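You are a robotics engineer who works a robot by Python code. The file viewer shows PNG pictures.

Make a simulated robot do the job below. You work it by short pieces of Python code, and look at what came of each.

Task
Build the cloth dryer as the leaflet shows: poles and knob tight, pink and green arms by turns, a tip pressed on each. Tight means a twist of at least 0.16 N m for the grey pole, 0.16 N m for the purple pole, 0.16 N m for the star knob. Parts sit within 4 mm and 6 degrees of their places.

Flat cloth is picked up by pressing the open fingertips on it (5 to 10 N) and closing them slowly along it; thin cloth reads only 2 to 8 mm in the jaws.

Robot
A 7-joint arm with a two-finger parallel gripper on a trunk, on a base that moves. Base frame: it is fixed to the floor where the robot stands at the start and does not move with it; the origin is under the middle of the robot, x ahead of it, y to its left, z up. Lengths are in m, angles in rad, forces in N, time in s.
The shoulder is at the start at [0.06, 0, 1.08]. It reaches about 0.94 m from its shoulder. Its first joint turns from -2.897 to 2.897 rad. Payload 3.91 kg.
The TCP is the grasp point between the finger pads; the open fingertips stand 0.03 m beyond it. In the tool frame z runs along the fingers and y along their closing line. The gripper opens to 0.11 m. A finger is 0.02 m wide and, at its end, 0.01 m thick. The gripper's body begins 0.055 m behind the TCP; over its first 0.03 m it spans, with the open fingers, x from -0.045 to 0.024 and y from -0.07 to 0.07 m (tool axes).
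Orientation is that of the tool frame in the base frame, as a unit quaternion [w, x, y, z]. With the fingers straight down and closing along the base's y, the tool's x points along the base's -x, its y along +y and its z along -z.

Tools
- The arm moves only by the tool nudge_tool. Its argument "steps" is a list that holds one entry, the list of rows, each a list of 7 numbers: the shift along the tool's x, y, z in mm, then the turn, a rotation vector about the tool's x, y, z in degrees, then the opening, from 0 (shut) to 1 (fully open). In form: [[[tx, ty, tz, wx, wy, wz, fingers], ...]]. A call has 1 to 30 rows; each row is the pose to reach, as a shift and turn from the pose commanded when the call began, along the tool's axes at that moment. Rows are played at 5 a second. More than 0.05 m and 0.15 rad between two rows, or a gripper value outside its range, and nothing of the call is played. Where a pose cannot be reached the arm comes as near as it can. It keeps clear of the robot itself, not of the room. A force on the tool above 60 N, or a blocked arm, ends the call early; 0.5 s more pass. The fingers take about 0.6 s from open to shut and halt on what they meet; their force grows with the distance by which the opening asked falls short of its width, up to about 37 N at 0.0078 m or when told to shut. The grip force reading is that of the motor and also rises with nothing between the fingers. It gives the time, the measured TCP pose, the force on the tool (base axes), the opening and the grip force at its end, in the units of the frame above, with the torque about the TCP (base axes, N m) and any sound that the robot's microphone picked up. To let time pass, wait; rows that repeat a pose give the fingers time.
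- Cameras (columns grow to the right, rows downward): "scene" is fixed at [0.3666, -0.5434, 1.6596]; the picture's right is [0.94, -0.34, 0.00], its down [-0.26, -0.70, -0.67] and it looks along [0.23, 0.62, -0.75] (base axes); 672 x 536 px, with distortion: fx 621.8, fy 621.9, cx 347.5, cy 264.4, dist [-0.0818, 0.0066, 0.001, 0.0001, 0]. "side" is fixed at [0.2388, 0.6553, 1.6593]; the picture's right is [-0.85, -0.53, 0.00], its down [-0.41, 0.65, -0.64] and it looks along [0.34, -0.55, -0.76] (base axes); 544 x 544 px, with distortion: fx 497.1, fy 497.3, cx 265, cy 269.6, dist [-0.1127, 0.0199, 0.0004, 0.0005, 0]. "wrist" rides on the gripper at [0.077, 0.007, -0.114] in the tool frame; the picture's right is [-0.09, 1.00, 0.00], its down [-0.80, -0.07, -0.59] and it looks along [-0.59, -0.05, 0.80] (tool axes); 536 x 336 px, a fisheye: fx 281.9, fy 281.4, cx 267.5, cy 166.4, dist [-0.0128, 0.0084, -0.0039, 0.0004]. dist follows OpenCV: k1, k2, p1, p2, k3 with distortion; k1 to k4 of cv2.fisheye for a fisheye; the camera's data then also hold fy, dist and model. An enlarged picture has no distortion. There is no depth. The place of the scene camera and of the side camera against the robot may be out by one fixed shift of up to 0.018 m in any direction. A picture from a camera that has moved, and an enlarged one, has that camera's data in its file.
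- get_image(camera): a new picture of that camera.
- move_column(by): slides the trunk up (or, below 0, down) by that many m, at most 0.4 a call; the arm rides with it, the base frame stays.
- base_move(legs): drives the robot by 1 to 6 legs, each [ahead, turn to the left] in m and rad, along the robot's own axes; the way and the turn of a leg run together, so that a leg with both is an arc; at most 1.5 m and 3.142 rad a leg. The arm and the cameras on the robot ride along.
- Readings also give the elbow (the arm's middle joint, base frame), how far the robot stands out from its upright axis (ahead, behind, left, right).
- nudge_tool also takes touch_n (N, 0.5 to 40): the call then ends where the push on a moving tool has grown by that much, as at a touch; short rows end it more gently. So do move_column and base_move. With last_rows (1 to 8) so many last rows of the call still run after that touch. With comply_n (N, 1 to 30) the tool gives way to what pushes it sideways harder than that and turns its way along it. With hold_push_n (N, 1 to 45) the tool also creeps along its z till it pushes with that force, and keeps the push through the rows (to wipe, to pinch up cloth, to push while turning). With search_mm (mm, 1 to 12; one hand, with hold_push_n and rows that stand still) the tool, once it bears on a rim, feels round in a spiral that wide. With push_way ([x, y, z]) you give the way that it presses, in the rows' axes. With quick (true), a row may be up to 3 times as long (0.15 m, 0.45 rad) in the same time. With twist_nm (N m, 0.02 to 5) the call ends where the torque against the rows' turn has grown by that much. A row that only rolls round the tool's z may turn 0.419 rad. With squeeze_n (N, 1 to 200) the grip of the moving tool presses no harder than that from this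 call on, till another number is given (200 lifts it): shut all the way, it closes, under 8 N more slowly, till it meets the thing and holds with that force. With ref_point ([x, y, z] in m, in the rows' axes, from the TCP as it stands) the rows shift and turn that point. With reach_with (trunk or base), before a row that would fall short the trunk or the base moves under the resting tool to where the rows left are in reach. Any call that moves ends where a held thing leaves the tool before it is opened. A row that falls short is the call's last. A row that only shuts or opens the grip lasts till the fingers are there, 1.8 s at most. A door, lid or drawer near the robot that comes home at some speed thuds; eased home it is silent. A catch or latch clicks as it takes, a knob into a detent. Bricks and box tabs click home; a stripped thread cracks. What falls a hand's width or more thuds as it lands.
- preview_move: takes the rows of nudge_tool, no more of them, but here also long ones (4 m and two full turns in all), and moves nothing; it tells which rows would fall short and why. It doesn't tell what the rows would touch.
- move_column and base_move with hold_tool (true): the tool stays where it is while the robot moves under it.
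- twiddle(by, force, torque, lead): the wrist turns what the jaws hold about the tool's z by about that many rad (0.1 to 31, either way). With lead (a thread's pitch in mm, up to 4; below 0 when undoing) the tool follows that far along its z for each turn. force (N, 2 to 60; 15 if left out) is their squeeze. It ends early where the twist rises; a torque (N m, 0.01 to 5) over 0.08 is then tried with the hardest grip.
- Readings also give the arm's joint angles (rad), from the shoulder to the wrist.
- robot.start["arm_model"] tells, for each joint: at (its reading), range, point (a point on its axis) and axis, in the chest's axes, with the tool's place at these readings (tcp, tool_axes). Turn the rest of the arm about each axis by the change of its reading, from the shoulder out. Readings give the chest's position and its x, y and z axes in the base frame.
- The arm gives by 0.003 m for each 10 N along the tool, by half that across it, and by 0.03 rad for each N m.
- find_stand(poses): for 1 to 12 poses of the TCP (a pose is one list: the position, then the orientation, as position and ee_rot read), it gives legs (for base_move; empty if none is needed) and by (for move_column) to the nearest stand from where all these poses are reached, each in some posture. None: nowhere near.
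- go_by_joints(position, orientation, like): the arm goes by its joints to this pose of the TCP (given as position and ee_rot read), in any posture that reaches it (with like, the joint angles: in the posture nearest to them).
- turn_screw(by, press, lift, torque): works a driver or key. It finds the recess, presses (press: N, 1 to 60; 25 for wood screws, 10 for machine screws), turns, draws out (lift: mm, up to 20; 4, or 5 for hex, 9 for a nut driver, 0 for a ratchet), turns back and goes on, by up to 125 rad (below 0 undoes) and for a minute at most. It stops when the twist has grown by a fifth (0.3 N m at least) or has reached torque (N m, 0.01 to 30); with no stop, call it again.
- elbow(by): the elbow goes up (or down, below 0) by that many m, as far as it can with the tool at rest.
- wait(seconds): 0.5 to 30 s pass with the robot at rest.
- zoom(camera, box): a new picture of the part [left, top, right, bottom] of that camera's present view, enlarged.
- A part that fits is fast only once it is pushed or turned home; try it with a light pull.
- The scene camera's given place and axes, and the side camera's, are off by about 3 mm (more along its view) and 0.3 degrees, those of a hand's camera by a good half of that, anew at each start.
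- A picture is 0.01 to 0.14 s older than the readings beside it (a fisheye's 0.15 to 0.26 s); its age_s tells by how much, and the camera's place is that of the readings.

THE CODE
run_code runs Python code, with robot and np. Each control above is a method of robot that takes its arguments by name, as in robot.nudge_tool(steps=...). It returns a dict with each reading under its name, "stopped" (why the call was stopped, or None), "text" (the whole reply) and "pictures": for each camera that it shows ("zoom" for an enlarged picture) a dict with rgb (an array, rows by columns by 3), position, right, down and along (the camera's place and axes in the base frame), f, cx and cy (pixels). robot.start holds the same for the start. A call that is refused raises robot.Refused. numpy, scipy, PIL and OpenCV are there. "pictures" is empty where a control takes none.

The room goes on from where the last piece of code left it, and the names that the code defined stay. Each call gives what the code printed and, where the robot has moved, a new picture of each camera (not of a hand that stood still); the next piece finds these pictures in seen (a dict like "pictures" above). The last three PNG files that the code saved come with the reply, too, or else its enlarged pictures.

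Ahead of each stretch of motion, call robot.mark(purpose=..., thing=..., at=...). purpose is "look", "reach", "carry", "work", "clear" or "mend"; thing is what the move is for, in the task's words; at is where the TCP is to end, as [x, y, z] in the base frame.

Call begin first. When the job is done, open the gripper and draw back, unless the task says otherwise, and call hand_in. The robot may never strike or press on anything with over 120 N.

Request:
begin()

```text
The code runs in /workdir/runs/start0.
time_s: 0.0
position: [0.3393, 0.2354, 1.0526]
ee_rot: [0.0, 0.0, 1.0, 0.0]
force: [-0.4, -0.3, 0.4]
torque: [-0.01, 0.03, -0.01]
grip_width: 0.11
grip_force: 0.1
joint angles: [-0.37, 0.099, 0.347, 2.182, -0.044, 0.866, 0.745]
elbow: [0.1242, 0.038, 1.4544]
trunk travel left (down, up): [-0.525, 0.085]
robot x, y, heading: [0.0008, 0.0025, 0.001]
stands out: [0.398, 0.25, 0.305, 0.258]
chest position: [0.0006, 0.001, 1.0797]
chest axes: [[1.0, 0.0, 0.0], [0.0, 1.0, -0.0001], [0.0, 0.0001, 1.0]]
at 0 s; pictures: scene, wrist, side
```

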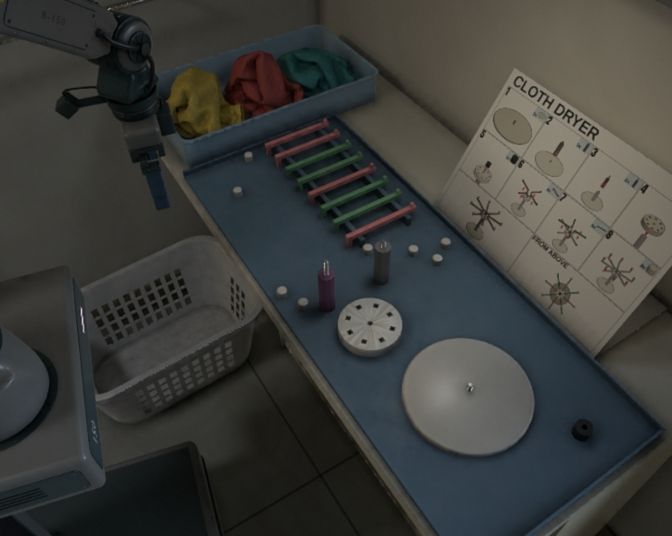

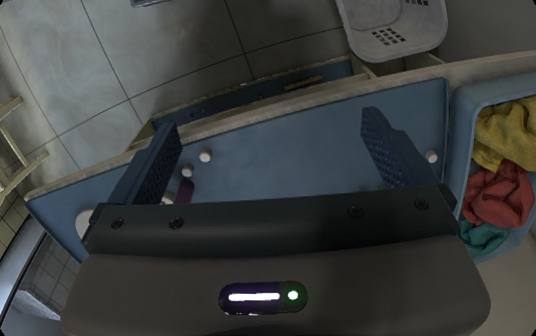

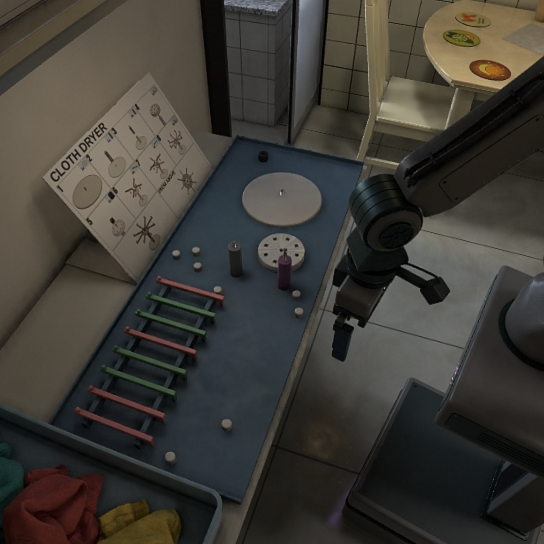

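```python
import os, json
print(os.getcwd())
print({k:v for k,v in robot.start.items() if k not in ('pictures','text')})
for c,p in robot.start['pictures'].items():
    print(c,{k:v for k,v in p.items() if k!='rgb'})
from PIL import Image
def Z(cam,box,name=None,gain=1.0):
    r=robot.zoom(camera=cam,box=box)
    p=r['pictures']['zoom']
    if name:
        im=np.clip(p['rgb'].astype(float)*gain,0,255).astype(np.uint8)
        Image.fromarray(im).save(name+'.png')
    return p
p=Z('scene',[430,60,672,360],'leaf',1.6)
print(p['rgb'].shape,{k:v for k,v in p.items() if k!='rgb'})
p=Z('side',[35,65,225,290],'leaf2',1.6)
```

```text
/workdir/runs/start0
{'stopped': None, 'time_s': 0.0, 'position': [0.3393, 0.2354, 1.0526], 'ee_rot': [0.0, 0.0, 1.0, 0.0], 'force': [-0.4, -0.3, 0.4], 'torque': [-0.01, 0.03, -0.01], 'grip_width': 0.11, 'grip_force': 0.1, 'joint angles': [-0.37, 0.099, 0.347, 2.182, -0.044, 0.866, 0.745], 'elbow': [0.1242, 0.038, 1.4544], 'trunk travel left (down, up)': [-0.525, 0.085], 'robot x, y, heading': [0.0008, 0.0025, 0.001], 'stands out': [0.398, 0.25, 0.305, 0.258], 'chest position': [0.0006, 0.001, 1.0797], 'chest axes': [[1.0, 0.0, 0.0], [0.0, 1.0, -0.0001], [0.0, 0.0001, 1.0]], 'arm_model': {'at': [-0.37071, 0.09896, 0.3475, 2.18253, -0.04398, 0.86656, 0.74508], 'range': [[-2.86234, 2.86234], [-1.46608, 2.05949], [-2.56563, 2.56563], [0.03491, 2.56563], [-2.86234, 2.86234], [-2.00713, 2.00713], [-3.00197, 3.00197]], 'point': [[0.06, -0.0001, -0.1599], [0.06, -0.0002, 0.0001], [0.0705, 0.0039, 0.1135], [0.1233, 0.0382, 0.3747], [0.2051, 0.1114, 0.331], [0.3384, 0.2344, 0.1769], [0.3384, 0.2345, 0.1069]], 'axis': [[0.0, 0.0001, -1.0], [-0.3622, 0.9321, 0.0001], [0.0921, 0.0356, 0.9951], [-0.6564, 0.7537, 0.0337], [0.5602, 0.5168, -0.6474], [-0.678, 0.7351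, 0.0002], [-0.0001, 0.0002, -1.0]], 'slides': [False, False, False, False, False, False, False], 'tcp': [0.3384, 0.2345, -0.0281], 'tool_axes': [[-1.0, 0.0, 0.0001], [0.0, 1.0, 0.0002], [-0.0001, 0.0002, -1.0]]}}
scene {'position': array([ 0.3666, -0.5434,  1.6596]), 'right': array([ 0.9395, -0.3426,  0.    ]), 'down': array([-0.2558, -0.7015, -0.6652]), 'along': array([ 0.2279,  0.6249, -0.7467]), 'f': 621.8, 'cx': 347.5, 'cy': 264.4, 'fy': 621.9, 'dist': array([-0.0818,  0.0066,  0.001 ,  0.0001,  0.    ]), 'model': 'radial', 'age_s': 0.118}
wrist {'position': array([0.2618, 0.2414, 1.1676]), 'right': array([ 9.040e-02,  9.959e-01, -3.000e-04]), 'down': array([ 0.8016, -0.0726,  0.5934]), 'along': array([ 0.5909, -0.0538, -0.805 ]), 'f': 281.9, 'cx': 267.5, 'cy': 166.4, 'fy': 281.4, 'dist': array([-0.0128,  0.0084, -0.0039,  0.0004]), 'model': 'fisheye', 'age_s': 0.244}
side {'position': array([0.2388, 0.6553, 1.6593]), 'right': array([-0.847 , -0.5316,  0.    ]), 'down': array([-0.4064,  0.6475, -0.6447]), 'along': array([ 0.3428, -0.546 , -0.7644]), 'f': 497.1, 'cx': 265.0, 'cy': 269.6, 'fy': 497.3, 'dist': array([-0.1127,  0.0199,  0.0004,  0.0005,  0.    ]), 'model': 'radial', 'age_s': 0.083}
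(538, 672, 3) {'position': array([ 0.3666, -0.5434,  1.6596]), 'right': array([ 0.9395, -0.3426,  0.    ]), 'down': array([-0.2558, -0.7015, -0.6652]), 'along': array([ 0.2279,  0.6249, -0.7467]), 'f': 1080.7, 'cx': 38.5, 'cy': 367.6, 'age_s': 0.118}
at 0 s; pictures: leaf.png, leaf2.png
```

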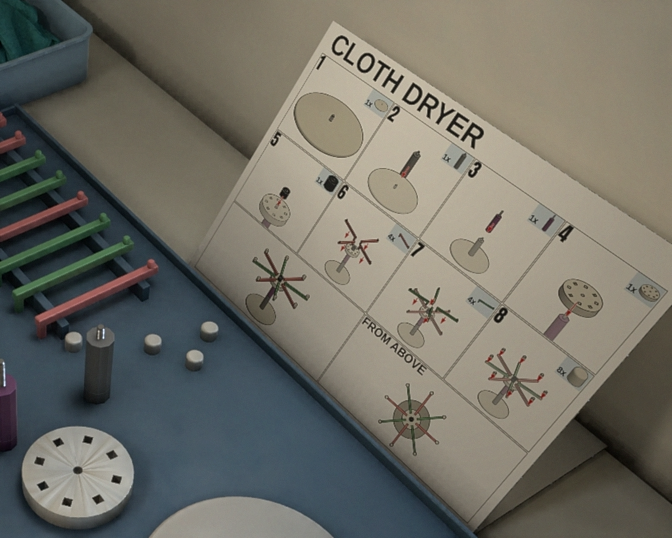

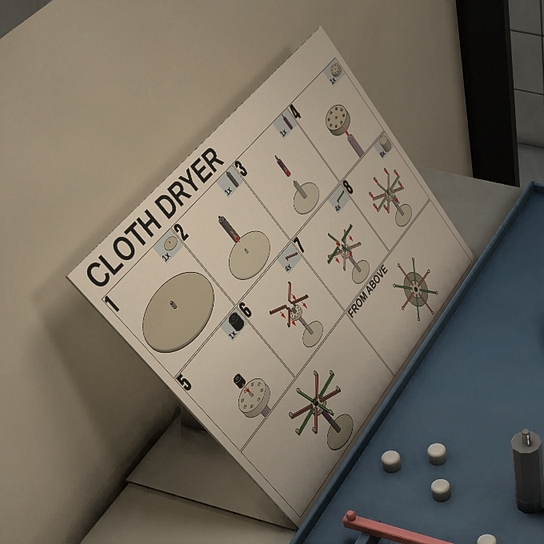

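```python
p=Z('scene',[470,100,580,190],'l1',1.7)
p=Z('scene',[565,165,677,260],'l2',1.7) if False else Z('scene',[560,165,672,260],'l2',1.7)
p=Z('scene',[450,150,560,245],'l3',1.7)
```

```text
at 0 s; pictures: l1.png, l2.png, l3.png
```

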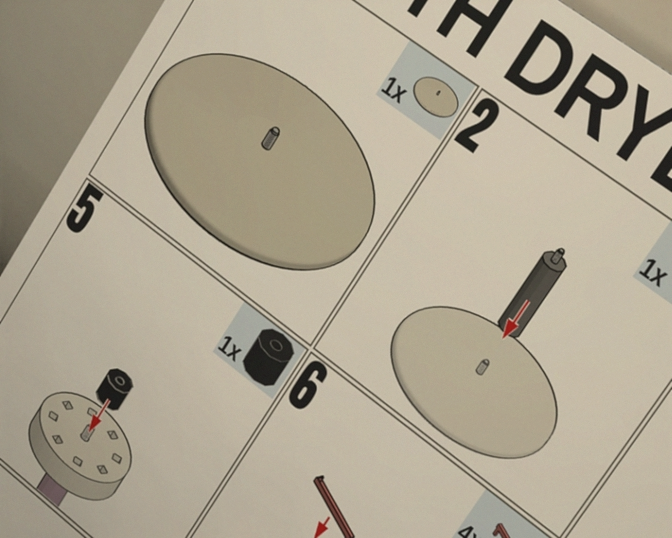

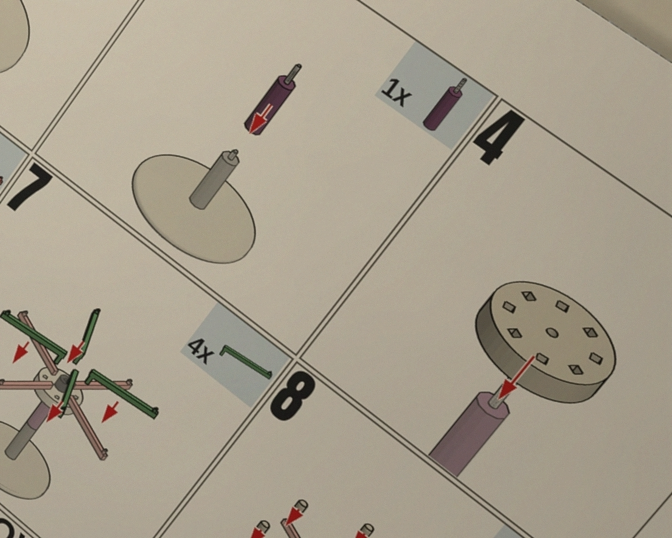

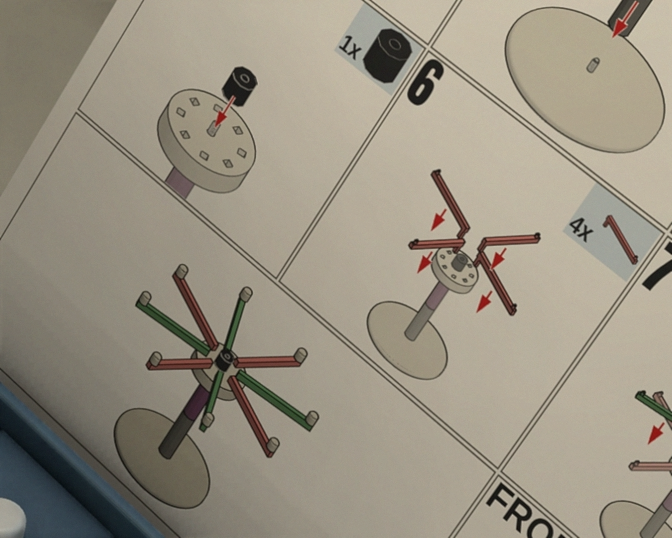

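```python
p=Z('scene',[530,190,630,270],'l1',1.7)
p=Z('scene',[570,230,670,310],'l2',1.7)
p=Z('scene',[510,245,610,325],'l3',1.7)
```

```text
at 0 s; pictures: l1.png, l2.png, l3.png
```

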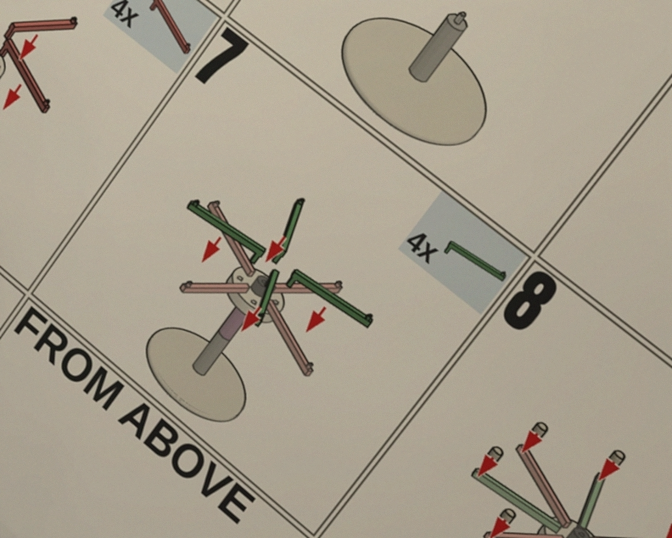

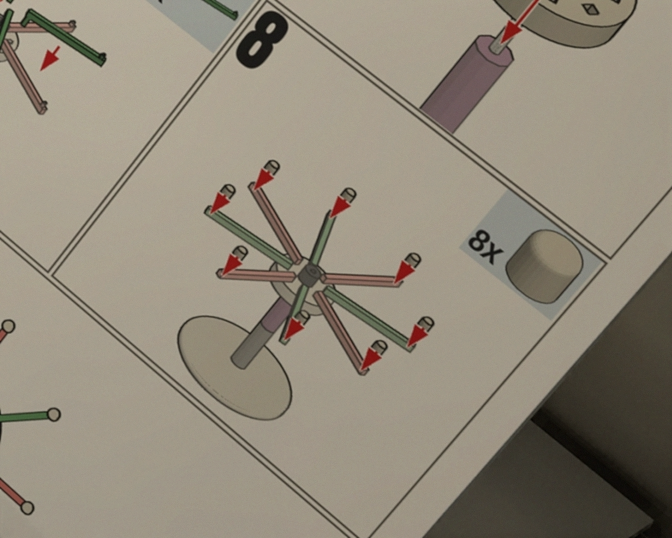

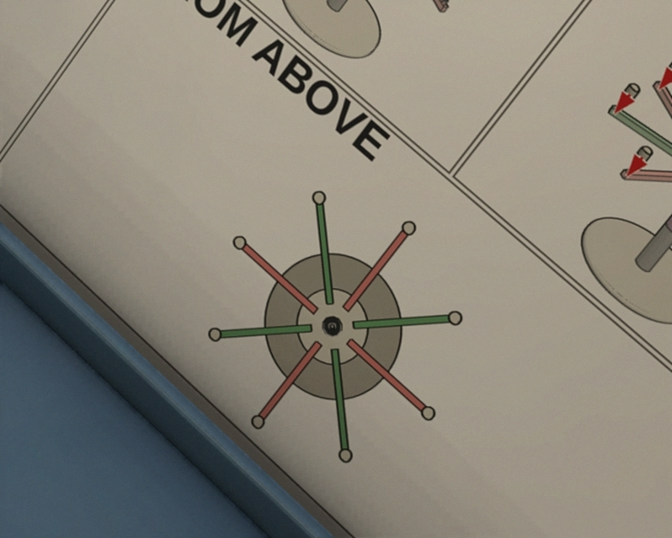

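```python
pa=Z('scene',[260,225,410,365],'l1',1.8)
pb=Z('scene',[250,105,430,255],'l2',1.8)
pc=Z('scene',[390,325,610,470],'l3',1.8)
```

```text
at 0 s; pictures: l1.png, l2.png, l3.png
```

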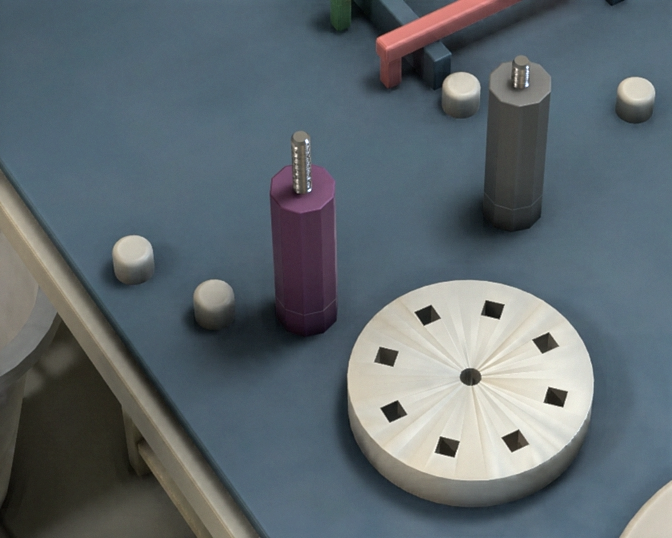

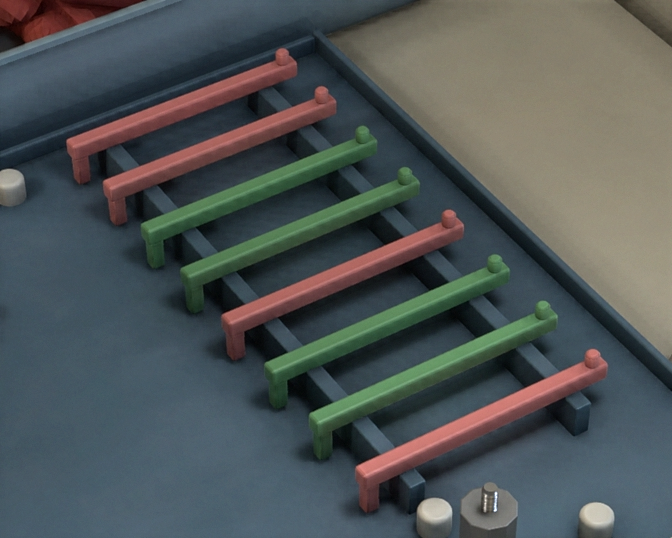

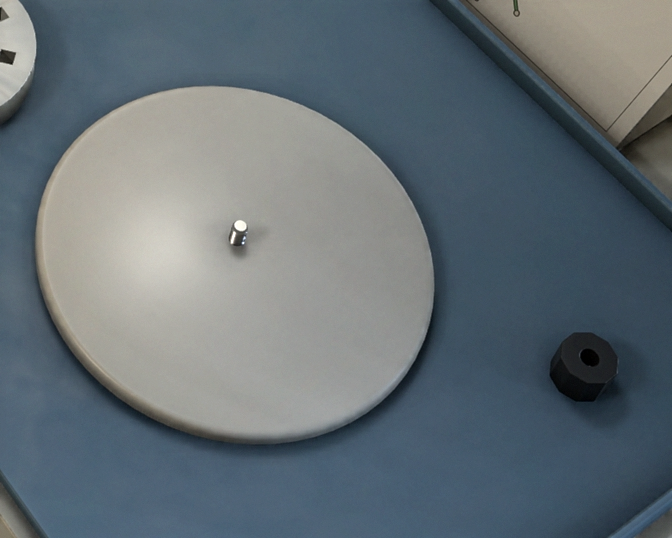

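```python
pd=Z('side',[205,220,315,330],'l1',1.8)
pe=Z('side',[65,265,245,470],'l2',1.8)
pf=Z('side',[225,135,335,245],'l3',1.8)
```

```text
at 0 s; pictures: l1.png, l2.png, l3.png
```

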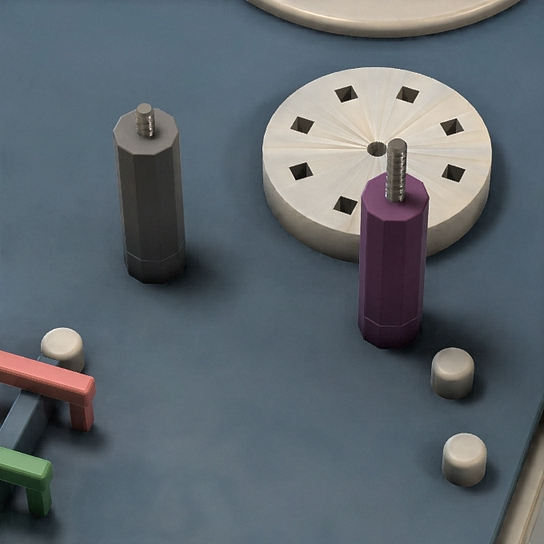

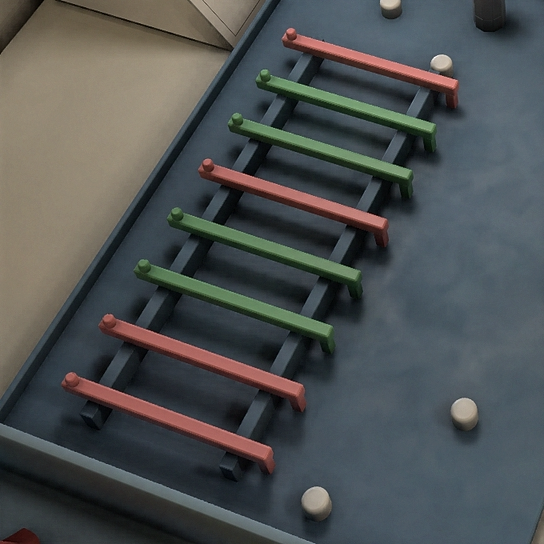

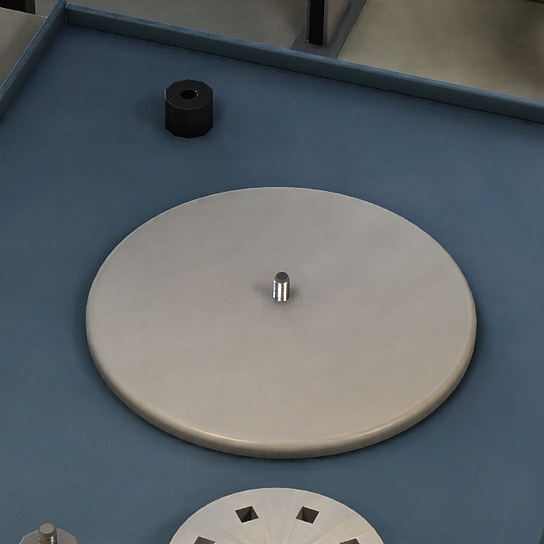

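```python
import cv2
np.set_printoptions(precision=4,suppress=True,linewidth=150)
def ray(p,u,v):
    f=p['f']; fy=p.get('fy',f)
    K=np.array([[f,0,p['cx']],[0,fy,p['cy']],[0,0,1.]])
    pt=np.array([[[u,v]]],float)
    if 'dist' in p and p['dist'] is not None:
        if p.get('model')=='fisheye':
            x,y=cv2.fisheye.undistortPoints(pt,K,np.array(p['dist'],float))[0,0]
        else:
            x,y=cv2.undistortPoints(pt,K,np.array(p['dist'],float))[0,0]
    else:
        x=(u-p['cx'])/f; y=(v-p['cy'])/fy
    d=x*np.array(p['right'])+y*np.array(p['down'])+np.array(p['along'])
    return np.array(p['position'],float),d/np.linalg.norm(d)
def proj(p,X):
    X=np.atleast_2d(np.array(X,float))-np.array(p['position'])
    C=np.stack([X@np.array(p['right']),X@np.array(p['down']),X@np.array(p['along'])],1)
    f=p['f']; fy=p.get('fy',f)
    K=np.array([[f,0,p['cx']],[0,fy,p['cy']],[0,0,1.]])
    if 'dist' in p and p['dist'] is not None:
        if p.get('model')=='fisheye':
            uv=cv2.fisheye.projectPoints(C[None],np.zeros(3),np.zeros(3),K,np.array(p['dist'],float))[0][0]
        else:
            uv=cv2.projectPoints(C,np.zeros(3),np.zeros(3),K,np.array(p['dist'],float))[0][:,0]
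    else:
        uv=np.stack([C[:,0]/C[:,2]*f+p['cx'],C[:,1]/C[:,2]*fy+p['cy']],1)
    return uv[0] if len(uv)==1 else uv
def tri(*obs):
    A=np.zeros((3,3));b=np.zeros(3);rs=[]
    for p,u,v in obs:
        o,d=ray(p,u,v); M=np.eye(3)-np.outer(d,d); A+=M;b+=M@o; rs.append((o,M))
    X=np.linalg.solve(A,b)
    return X,np.array([np.linalg.norm(M@(X-o))*1000 for o,M in rs])
def onz(p,u,v,z):
    o,d=ray(p,u,v); return o+d*(z-o[2])/d[2]
for n,o in dict(
 hubc=[(pa,470,376.5),(pd,376.5,148.5)],
 ptop=[(pa,301,136),(pd,397,144)],
 gtop=[(pa,520.5,60),(pd,144,108)],
 pface=[(pa,303,189),(pd,395.5,197)],
 gface=[(pa,520,83),(pd,146,131)],
 btop=[(pc,240.5,226),(pf,281.5,276)],
 bfoot=[(pc,237.5,242),(pf,281,298)],
 knob=[(pc,589,356),(pf,188.5,94)],
 tipA=[(pa,133,249),(pd,464.5,448)],
 tipB=[(pa,213.5,293),(pd,453,362)],
 pin1=[(pb,593,354),(pe,290.5,33)],
 pin8=[(pb,282,53),(pe,70,377.5)],
 ).items():
    print(n,*tri(*o))
```

```text
hubc [0.6049 0.006  0.8447] [0.7907 0.7907]
ptop [0.556  0.0766 0.9413] [0.8828 0.8828]
gtop [0.6625 0.1006 0.9241] [1.249 1.249]
pface [0.5558 0.0761 0.909 ] [0.866 0.866]
gface [0.6627 0.1003 0.9099] [1.3883 1.3883]
btop [ 0.7006 -0.1576  0.8547] [0.9937 0.9937]
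bfoot [ 0.7009 -0.1582  0.8397] [1.1653 1.1653]
knob [ 0.8288 -0.2728  0.8426] [1.4176 1.4176]
tipA [0.4912 0.1256 0.8403] [0.6527 0.6527]
tipB [0.5173 0.0896 0.8402] [0.7762 0.7762]
pin1 [0.773  0.2228 0.8645] [2.7115 2.7115]
pin8 [0.703  0.5275 0.8692] [2.4995 2.4995]
at 0 s; pictures: none, as the robot has not moved
```

```python
pg=Z('scene',[100,110,220,220],'l1',2.5)
ph=Z('side',[295,270,395,370],'l2',2.5)
pw=Z('wrist',[60,60,476,300],'l3',1.8)
tcp=np.array(robot.start['position'])
for p in (pg,ph,pw):
    print([proj(p,tcp+np.array(d)) for d in ([0,.055,-.03],[0,-.055,-.03],[0,0,0])])
print({k:v for k,v in pw.items() if k!='rgb'})
```

```text
[array([310.888 , 288.8569]), array([362.5562, 502.404 ]), array([314.0592, 319.9041])]
[array([241.6898, 492.1253]), array([410.3282, 211.0266]), array([344.8383, 286.06  ])]
[array([358.1139, 202.3262]), array([181.9397, 216.5365]), array([268.7097, 236.5797])]
{'position': array([0.2618, 0.2414, 1.1676]), 'right': array([ 0.0904,  0.9959, -0.0003]), 'down': array([ 0.8016, -0.0726,  0.5934]), 'along': array([ 0.5909, -0.0538, -0.805 ]), 'f': 261.7, 'cx': 266.7, 'cy': 247.3, 'age_s': 0.244}
at 0 s; pictures: l1.png, l2.png, l3.png
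```

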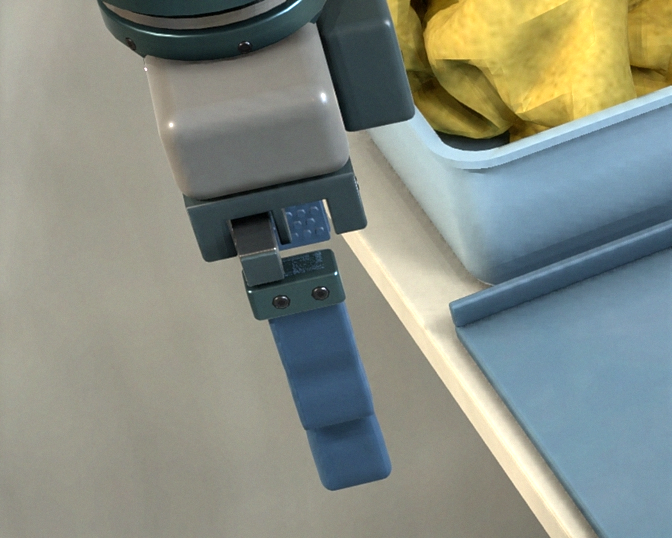

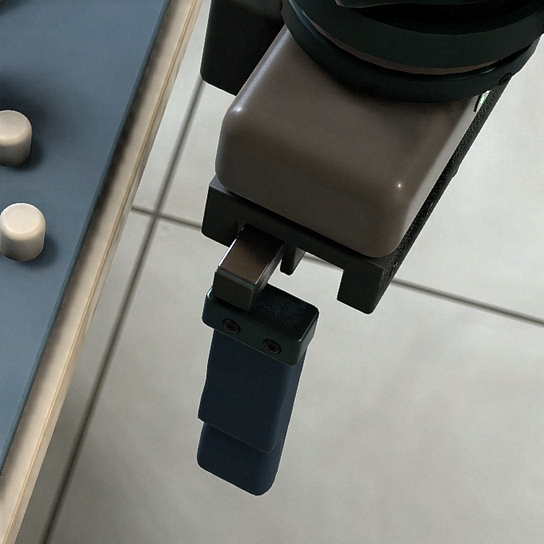

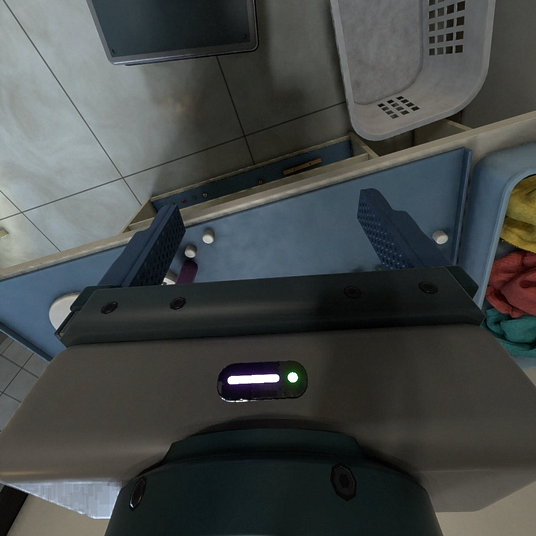

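```python
from scipy.spatial.transform import Rotation as Rot
from PIL import ImageDraw
def q2R(q): return Rot.from_quat([q[1],q[2],q[3],q[0]]).as_matrix()
def R2q(R):
    q=Rot.from_matrix(R).as_quat(); return [q[3],q[0],q[1],q[2]]
def save(p,name,gain=1.8,pts=None,lines=None,scale=1,crop=None,gamma=1.0):
    a=p['rgb'].astype(float)
    a=np.clip(255*(a*gain/255)**gamma,0,255).astype(np.uint8)
    im=Image.fromarray(a)
    ox=oy=0
    if crop is not None:
        im=im.crop(tuple(int(c) for c in crop)); ox,oy=int(crop[0]),int(crop[1])
    if scale!=1: im=im.resize((int(im.width*scale),int(im.height*scale)),Image.BICUBIC)
    d=ImageDraw.Draw(im)
    T=lambda uv:((uv[0]-ox+.5)*scale-.5,(uv[1]-oy+.5)*scale-.5)
    for L in lines or []:
        uv=proj(p,L); d.line([T(x) for x in uv],fill=(255,255,0),width=1)
    for X in pts or []:
        u,v=T(proj(p,X)); d.line([(u-4,v),(u+4,v)],fill=(255,0,0)); d.line([(u,v-4),(u,v+4)],fill=(255,0,0))
    im.save(name+'.png')
def fing(tcp,R,w,s):
    return [np.array([tcp+R@np.array([x,s*y,z]) for x,y,z in [(-.01,w/2,.03),(.01,w/2,.03),(.01,w/2+.01,.03),(-.01,w/2+.01,.03),(-.01,w/2,.03)]]),
            np.array([tcp+R@np.array([x,s*y,z]) for x,y,z in [(-.01,w/2+.01,0.0),(-.01,w/2+.01,.03),(.01,w/2+.01,.03),(.01,w/2+.01,0.0)]])]
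R0=q2R(robot.start['ee_rot'])
pg=Z('scene',[135,165,185,215]); ph=Z('side',[315,320,365,370])
save(pg,'l1',3,lines=fing(tcp,R0,.11,-1)); save(ph,'l2',3.5,lines=fing(tcp,R0,.11,1))
pw=Z('wrist',[130,90,400,200]); save(pw,'l3',2,lines=fing(tcp,R0,.11,1)+fing(tcp,R0,.11,-1))
print(pg['f'],ph['f'])
```

```text
6552.6 5323.7
at 0 s; pictures: l1.png, l2.png, l3.png
```

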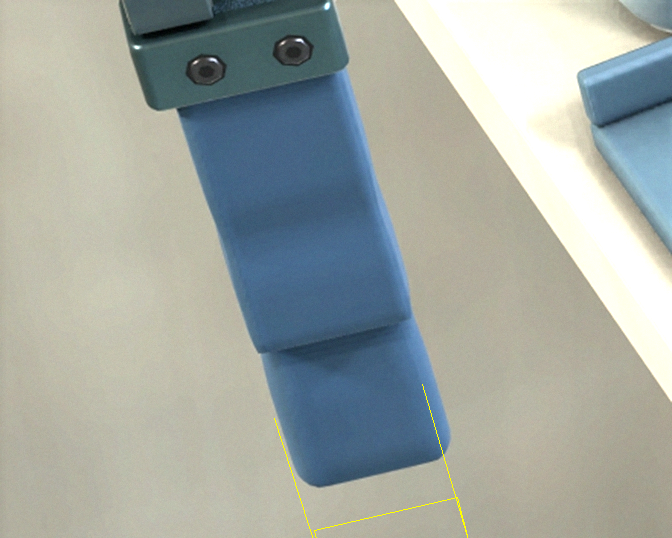

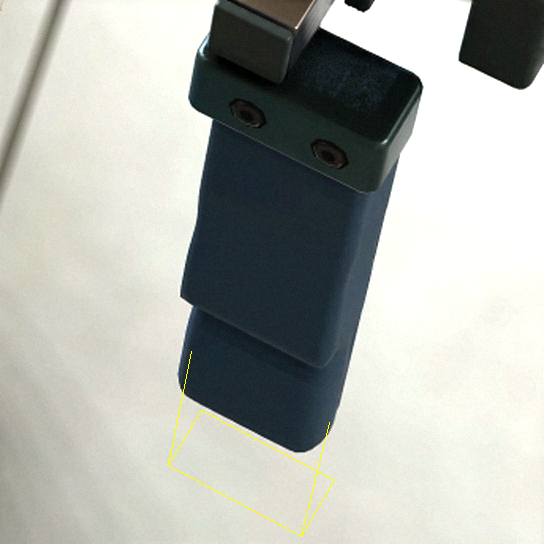

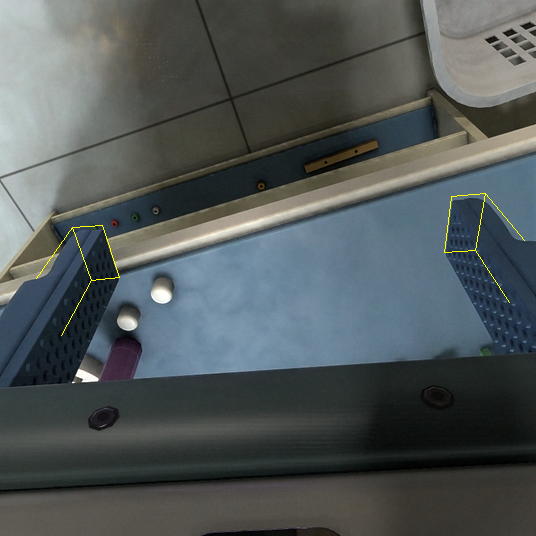

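```python
from scipy.optimize import least_squares
Pn=tcp+np.array([0,-.065,-.03]); Ps=tcp+np.array([0,.065,-.03])
def res(s):
    return np.r_[proj(pg,Pn-s)-[385,474],proj(ph,Ps-s)-[245,424]]
r=least_squares(res,np.zeros(3)); print(r.x,r.fun)
S=r.x
pw2=Z('wrist',[165,135,235,205]); save(pw2,'l1',2,pts=[np.array([0.4912,0.1256,0.8403])+S,np.array([0.5173,0.0896,0.8402])+S])
pw3=Z('wrist',[405,130,460,185]); save(pw3,'l2',2)
pw4=Z('wrist',[140,60,340,140]); save(pw4,'l3',2.5)
```

```text
[-0.0016  0.0014 -0.0171] [-1.8901  0.8489 -1.8376 -0.7886]
at 0 s; pictures: l1.png, l2.png, l3.png
```

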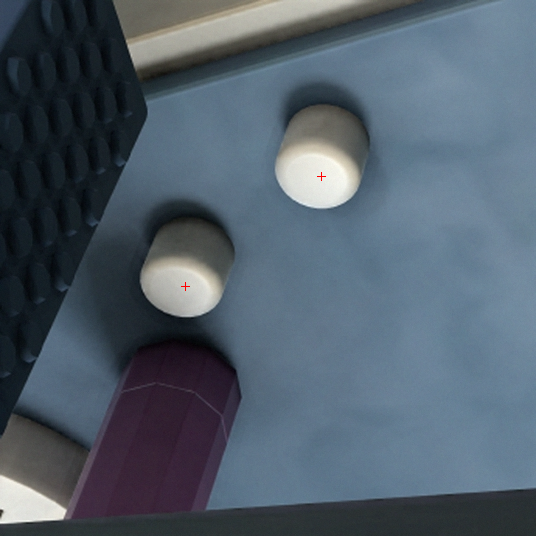

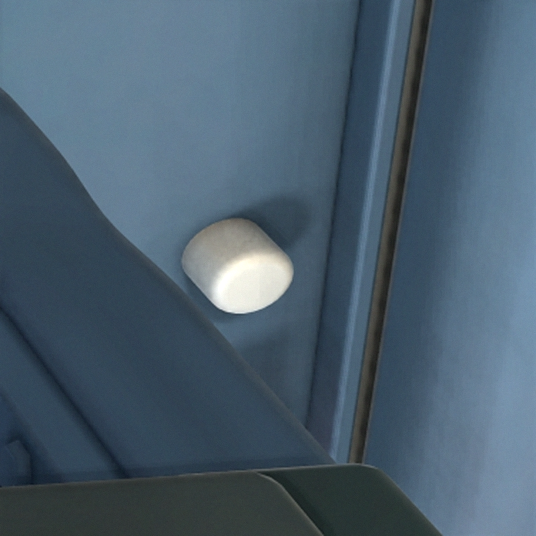

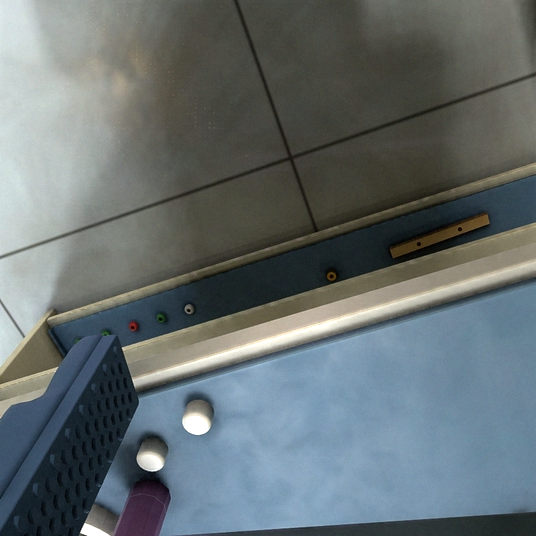

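```python
CAMFIX={'scene':(S.copy(),np.eye(3)),'side':(S.copy(),np.eye(3))}
def fix(p,cam):
    p=dict(p); p['cam']=cam
    p['raw']={k:np.array(p[k],float) for k in ('position','right','down','along')}
    return refix(p)
def refix(p):
    if p['cam'] in CAMFIX:
        s,Rc=CAMFIX[p['cam']]
        p['position']=p['raw']['position']+s
        for k in ('right','down','along'): p[k]=Rc@p['raw'][k]
    return p
def Zc(cam,box):
    return fix(robot.zoom(camera=cam,box=[int(round(b)) for b in box])['pictures']['zoom'],cam)
FULL={c:fix(robot.start['pictures'][c],c) for c in ('scene','side')}
def Zat(cam,X,half,full=None):
    if full is None:
        full=FULL[cam] if cam in FULL else robot.get_image(camera=cam)['pictures'][cam]
    u,v=proj(full,X); H,W=full['rgb'].shape[:2]
    u=np.clip(u,half,W-half); v=np.clip(v,half,H-half)
    return Zc(cam,[u-half,v-half,u+half,v+half])
hub0=np.array([0.6049,0.006,0.8447])+S
h1=Zat('scene',hub0,38); h2=Zat('side',hub0,32)
save(h1,'l1',1.5); save(h2,'l2',1.5)
print(h1['f'],h2['f'])
```

```text
4388.2 4214.9
at 0 s; pictures: l1.png, l2.png
```

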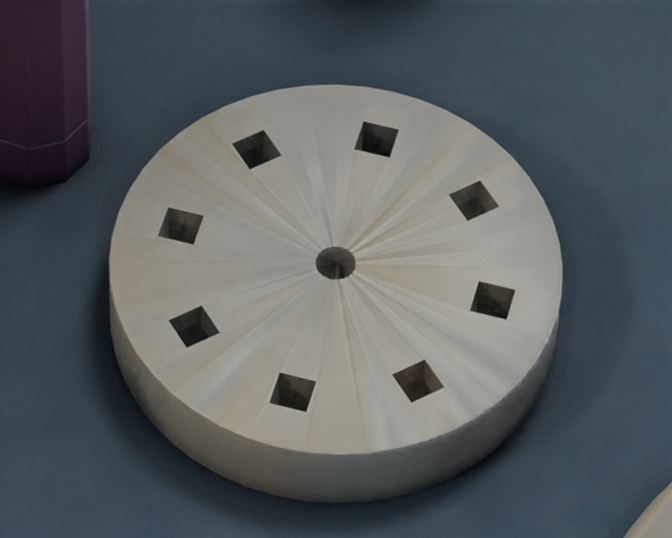

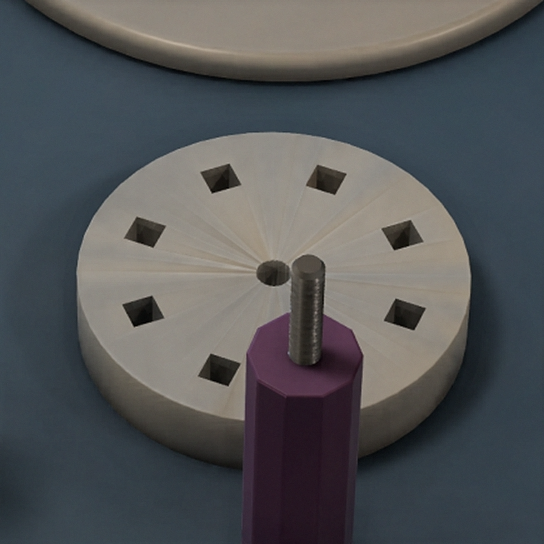

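```python
C,e=tri((h1,335.5,263),(h2,273.5,273)); print(C,e)
zt=C[2]
hs=[(256.5,149.5),(376.5,139.5),(473.5,200.5),(493,300),(418,381),(292.5,391.5),(193.5,326.5),(181,225.5)]
for u,v in hs:
    X=onz(h1,u,v,zt)-C; print(X,np.linalg.norm(X[:2]),np.degrees(np.arctan2(X[1],X[0])))
for u,v in [(109,265),(563,270),(335,84),(335,454)]:
    print('rim',np.linalg.norm((onz(h1,u,v,zt)-C)[:2]))
sq=[onz(h1,*x,zt) for x in [(278,372),(316,380),(308,412),(269,403)]]
print([np.linalg.norm(sq[i]-sq[(i+1)%4]) for i in range(4)])
print('hole',np.linalg.norm(onz(h1,315.5,263,zt)-onz(h1,355.5,263,zt)))
X=onz(h1,335,454,zt)
for dz in (.016,.018,.02,.022): print(dz,proj(h1,X-[0,0,dz]))
g0=np.array([0.6627,0.1003,0.87])+S; p0=np.array([0.5558,0.0761,0.88])+S
g1=Zat('scene',g0,28); g2=Zat('side',g0,24)
save(g1,'l1',2); save(g2,'l2',2)
```

```text
[0.6033 0.0074 0.8274] [0.9767 0.9767]
[-0.0044  0.0373  0.    ] 0.03751785345525124 96.71342928491705
[0.0231 0.0304 0.    ] 0.03818629478329951 52.70363859397016
[0.0376 0.006  0.    ] 0.0381298876326626 9.1010735009932
[ 0.0309 -0.0217  0.    ] 0.037757432258325035 -35.02158368499588
[ 0.0065 -0.0365 -0.    ] 0.037052224060632855 -79.95691409707938
[-0.021  -0.0295  0.    ] 0.03621426636755272 -125.48762236736312
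[-0.0357 -0.0052  0.    ] 0.03610562003567135 -171.7070558454614
[-0.0286  0.0225  0.    ] 0.03641032913080066 141.80653421254607
rim 0.05111598412776471
rim 0.052932047987258174
rim 0.05315852286430275
rim 0.05160289809942099
[np.float64(0.008771011450911926), np.float64(0.008852862341771187), np.float64(0.009001105545461314), np.float64(0.008656578559369528)]
hole 0.009176473946290049
0.016 [333.1806 494.2941]
0.018 [332.9435 499.2384]
0.02 [332.707  504.1677]
0.022 [332.4713 509.0821]
at 0 s; pictures: l1.png, l2.png
```

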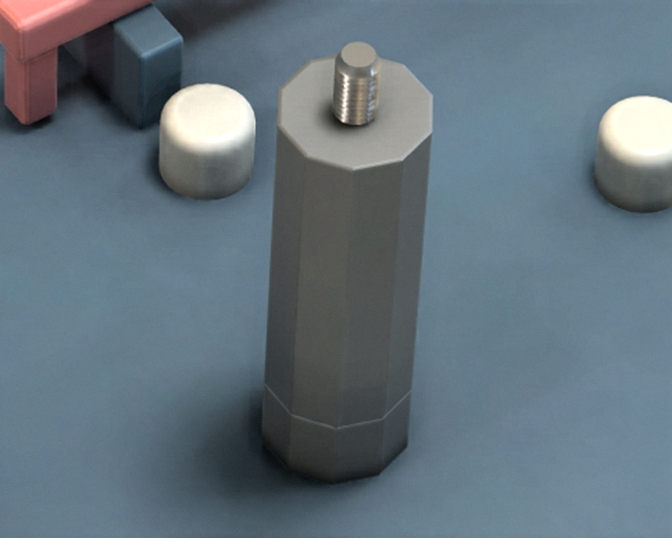

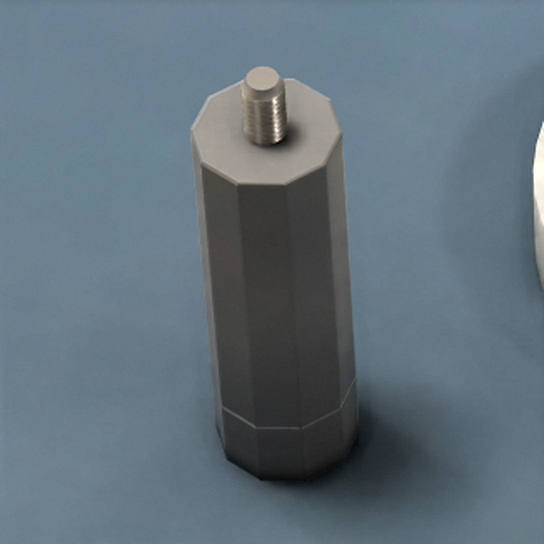

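```python
u1=Zat('scene',p0,32); u2=Zat('side',p0,28)
save(u1,'l1',2); save(u2,'l2',2)
k0=np.array([0.8288,-0.2728,0.835])+S
k1=Zat('scene',k0,20); k2=Zat('side',k0,14)
a=np.hstack([k1['rgb'],np.pad(k2['rgb'],((0,0),(0,0),(0,0)))[:538]]); 
Image.fromarray(np.clip(255*(a*3/255.)**.7,0,255).astype(np.uint8)).save('l3.png')
```

```text
at 0 s; pictures: l1.png, l2.png, l3.png
```

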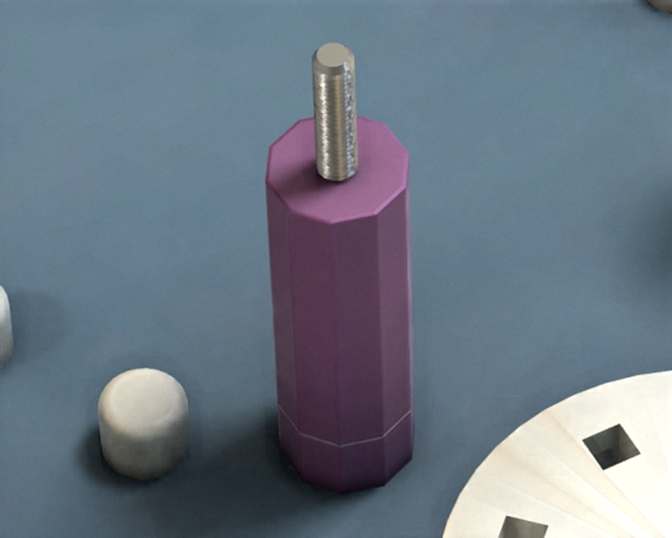

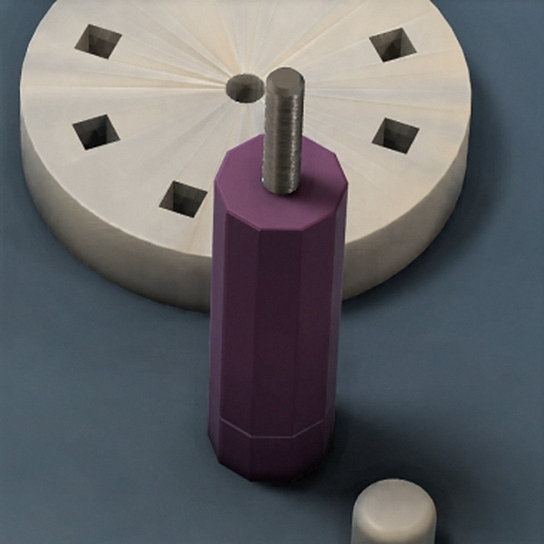

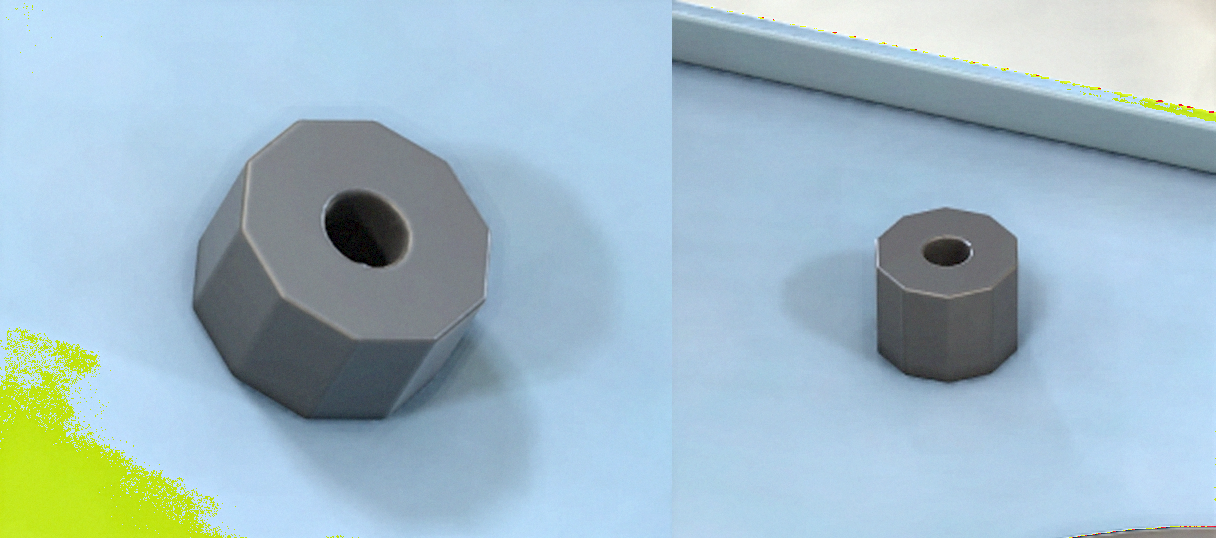

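```python
def poly(p,pts,z,n=10):
    P=np.array([onz(p,u,v,z)[:2] for u,v in pts])
    A=np.c_[2*P,np.ones(len(P))]; s=np.linalg.lstsq(A,(P**2).sum(1),rcond=None)[0]
    c=s[:2]; r=np.sqrt(s[2]+c@c); a=np.arctan2(*(P-c).T[::-1])
    return c,r,np.degrees(np.angle(np.exp(1j*n*a).mean())/n)
print('gtop',*tri((g1,357.5,54),(g2,262,78.5)))
Gf,e=tri((g1,355.5,111),(g2,266.5,130.5)); print('gface',Gf,e)
print(poly(g1,[(280,92),(277,126),(305,158),(355,170),(403,162),(432,132),(433,97),(405,66),(309,61)],Gf[2]))
print(poly(g2,[(191,129),(201,163),(237,184),(286,185),(325,165),(342,132),(331,99),(294,79),(208,96)],Gf[2]))
print('ptop',*tri((u1,333.5,55),(u2,285,78.5)))
Pf,e=tri((u1,337.5,168),(u2,281.5,183)); print('pface',Pf,e)
print(poly(u1,[(266,181),(289,209),(331,224),(377,215),(406,189),(409,156),(385,125),(300,120),(270,147)],Pf[2]))
print(poly(u2,[(214,179),(226,212),(260,230),(303,231),(337,211),(349,182),(336,154),(229,150)],Pf[2]))
Kf,e=tri((k1,366,228),(k2,947-672,251)); print('knob',Kf,e)
print(poly(k1,[(300,121),(374,121),(447,161),(489,231),(486,297),(434,339),(357,337),(282,296),(241,228),(247,162)],Kf[2]))
print(poly(k2,[(x-672,y) for x,y in [(946,208),(989,215),(1017,238),(1018,265),(992,289),(949,297),(904,290),(877,266),(876,239),(903,216)]],Kf[2]))
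def height(p,top,bot,z):
    X=onz(p,*top,z); r=least_squares(lambda h:proj(p,X-[0,0,h[0]])-bot,[0.02]); return r.x[0],r.fun
print('gh',height(g1,(355,170),(333,484),Gf[2]),height(g1,(355,170),(337,428),Gf[2]),height(g2,(237,184),(260,480),Gf[2]))
print('ph',height(u1,(331,224),(343,493),Pf[2]),height(u2,(260,230),(252,481),Pf[2]))
print('kh',height(k1,(357,337),(308,418),Kf[2]),height(k2,(949-672,297),(949-672,381),Kf[2]))
b0=np.array([0.7006,-0.1576,0.847])+S
b1=Zat('scene',b0,20); b2=Zat('side',b0,16)
Image.fromarray(np.clip(np.hstack([b1['rgb'],b2['rgb'][:538]])*1.5,0,255).astype(np.uint8)).save('l1.png')
a1=Zc('scene',[335,190,425,260]); a2=Zc('side',[148,255,232,339])
save(a1,'l2',1.9); save(a2,'l3',1.9)
```

```text
gtop [0.6611 0.102  0.9068] [1.4546 1.4546]
gface [0.6612 0.1018 0.8928] [1.5326 1.5326]
(array([0.6628, 0.1024]), np.float64(0.014035620115740305), np.float64(-5.200905858776546))
(array([0.6594, 0.1022]), np.float64(0.013850876349446367), np.float64(-5.449955707099502))
ptop [0.5543 0.078  0.9242] [0.8418 0.8418]
pface [0.5541 0.0779 0.8923] [0.9221 0.9221]
(array([0.5552, 0.0784]), np.float64(0.013968642045037285), np.float64(-6.150889751603711))
(array([0.5533, 0.0779]), np.float64(0.013949416226895247), np.float64(-5.333588992543942))
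knob [ 0.8272 -0.2718  0.8252] [1.4347 1.4347]
(array([ 0.8288, -0.2715]), np.float64(0.013720843727539053), np.float64(15.562546227530285))
(array([ 0.8253, -0.2708]), np.float64(0.013683373976573859), np.float64(15.1045677102766))
gh (np.float64(0.08399370149621134), array([2.4101, 0.1515])) (np.float64(0.06825329554220488), array([1.9314, 0.1214])) (np.float64(0.08437920590610262), array([-1.1093,  0.0841]))
ph (np.float64(0.08326335387169925), array([-0.8532,  0.035 ])) (np.float64(0.08413688137126155), array([-2.9684, -0.1242]))
kh (np.float64(0.019494184355746715), array([-1.2337, -0.7799])) (np.float64(0.019191531541581038), array([-0.4481,  0.0015]))
at 0 s; pictures: l1.png, l2.png, l3.png
```

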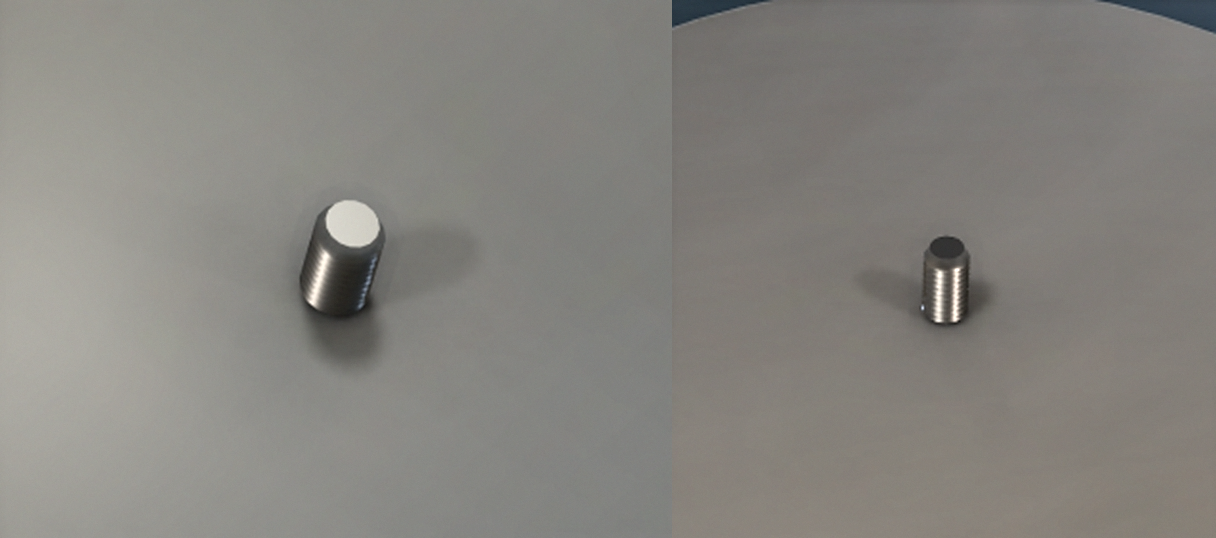

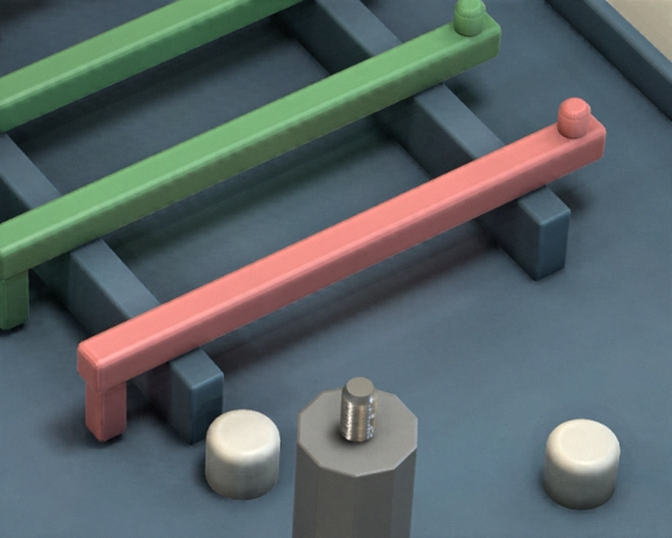

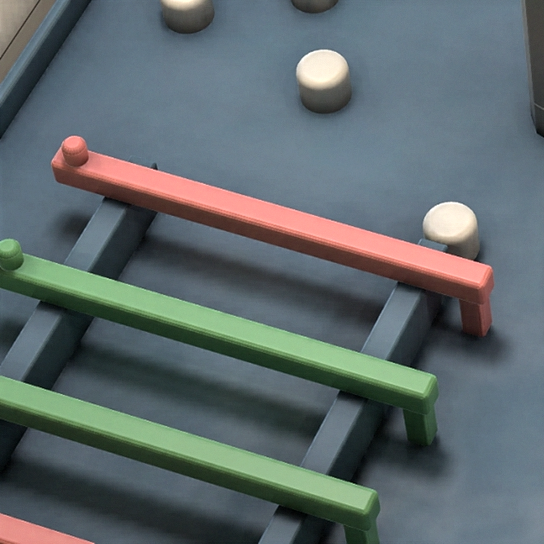

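```python
def montage(ps,name,cols=4,size=300,gain=1.7,crop=300,marks=None):
    tiles=[]
    for i,p in enumerate(ps):
        a=np.clip(p['rgb']*float(gain),0,255).astype(np.uint8); H,W=a.shape[:2]
        x0=W//2-crop//2; y0=H//2-crop//2
        tiles.append(a[y0:y0+crop,x0:x0+crop])
    while len(tiles)%cols: tiles.append(np.zeros_like(tiles[0]))
    Image.fromarray(np.vstack([np.hstack(tiles[i:i+cols]) for i in range(0,len(tiles),cols)])).save(name+'.png')
tips_sc=[(282,290),(303,301),(368,247),(413,249),(437,258),(446,241),(237,190),(248,155)]
T0=[onz(FULL['scene'],u,v,0.823) for u,v in tips_sc]
tz1=[Zat('scene',X,20) for X in T0]; tz2=[Zat('side',X,20) for X in T0]
montage(tz1,'l1'); montage(tz2,'l2')
print(np.array(T0)); print(tz1[0]['rgb'].shape,tz2[0]['rgb'].shape)
```

```text
[[0.4903 0.1273 0.823 ]
 [0.5168 0.0922 0.823 ]
 [0.6645 0.1708 0.823 ]
 [0.7391 0.1384 0.823 ]
 [0.7705 0.1036 0.823 ]
 [0.8042 0.136  0.823 ]
 [0.4769 0.4049 0.823 ]
 [0.524  0.5056 0.823 ]]
(538, 672, 3) (544, 544, 3)
at 0 s; pictures: l1.png, l2.png
```

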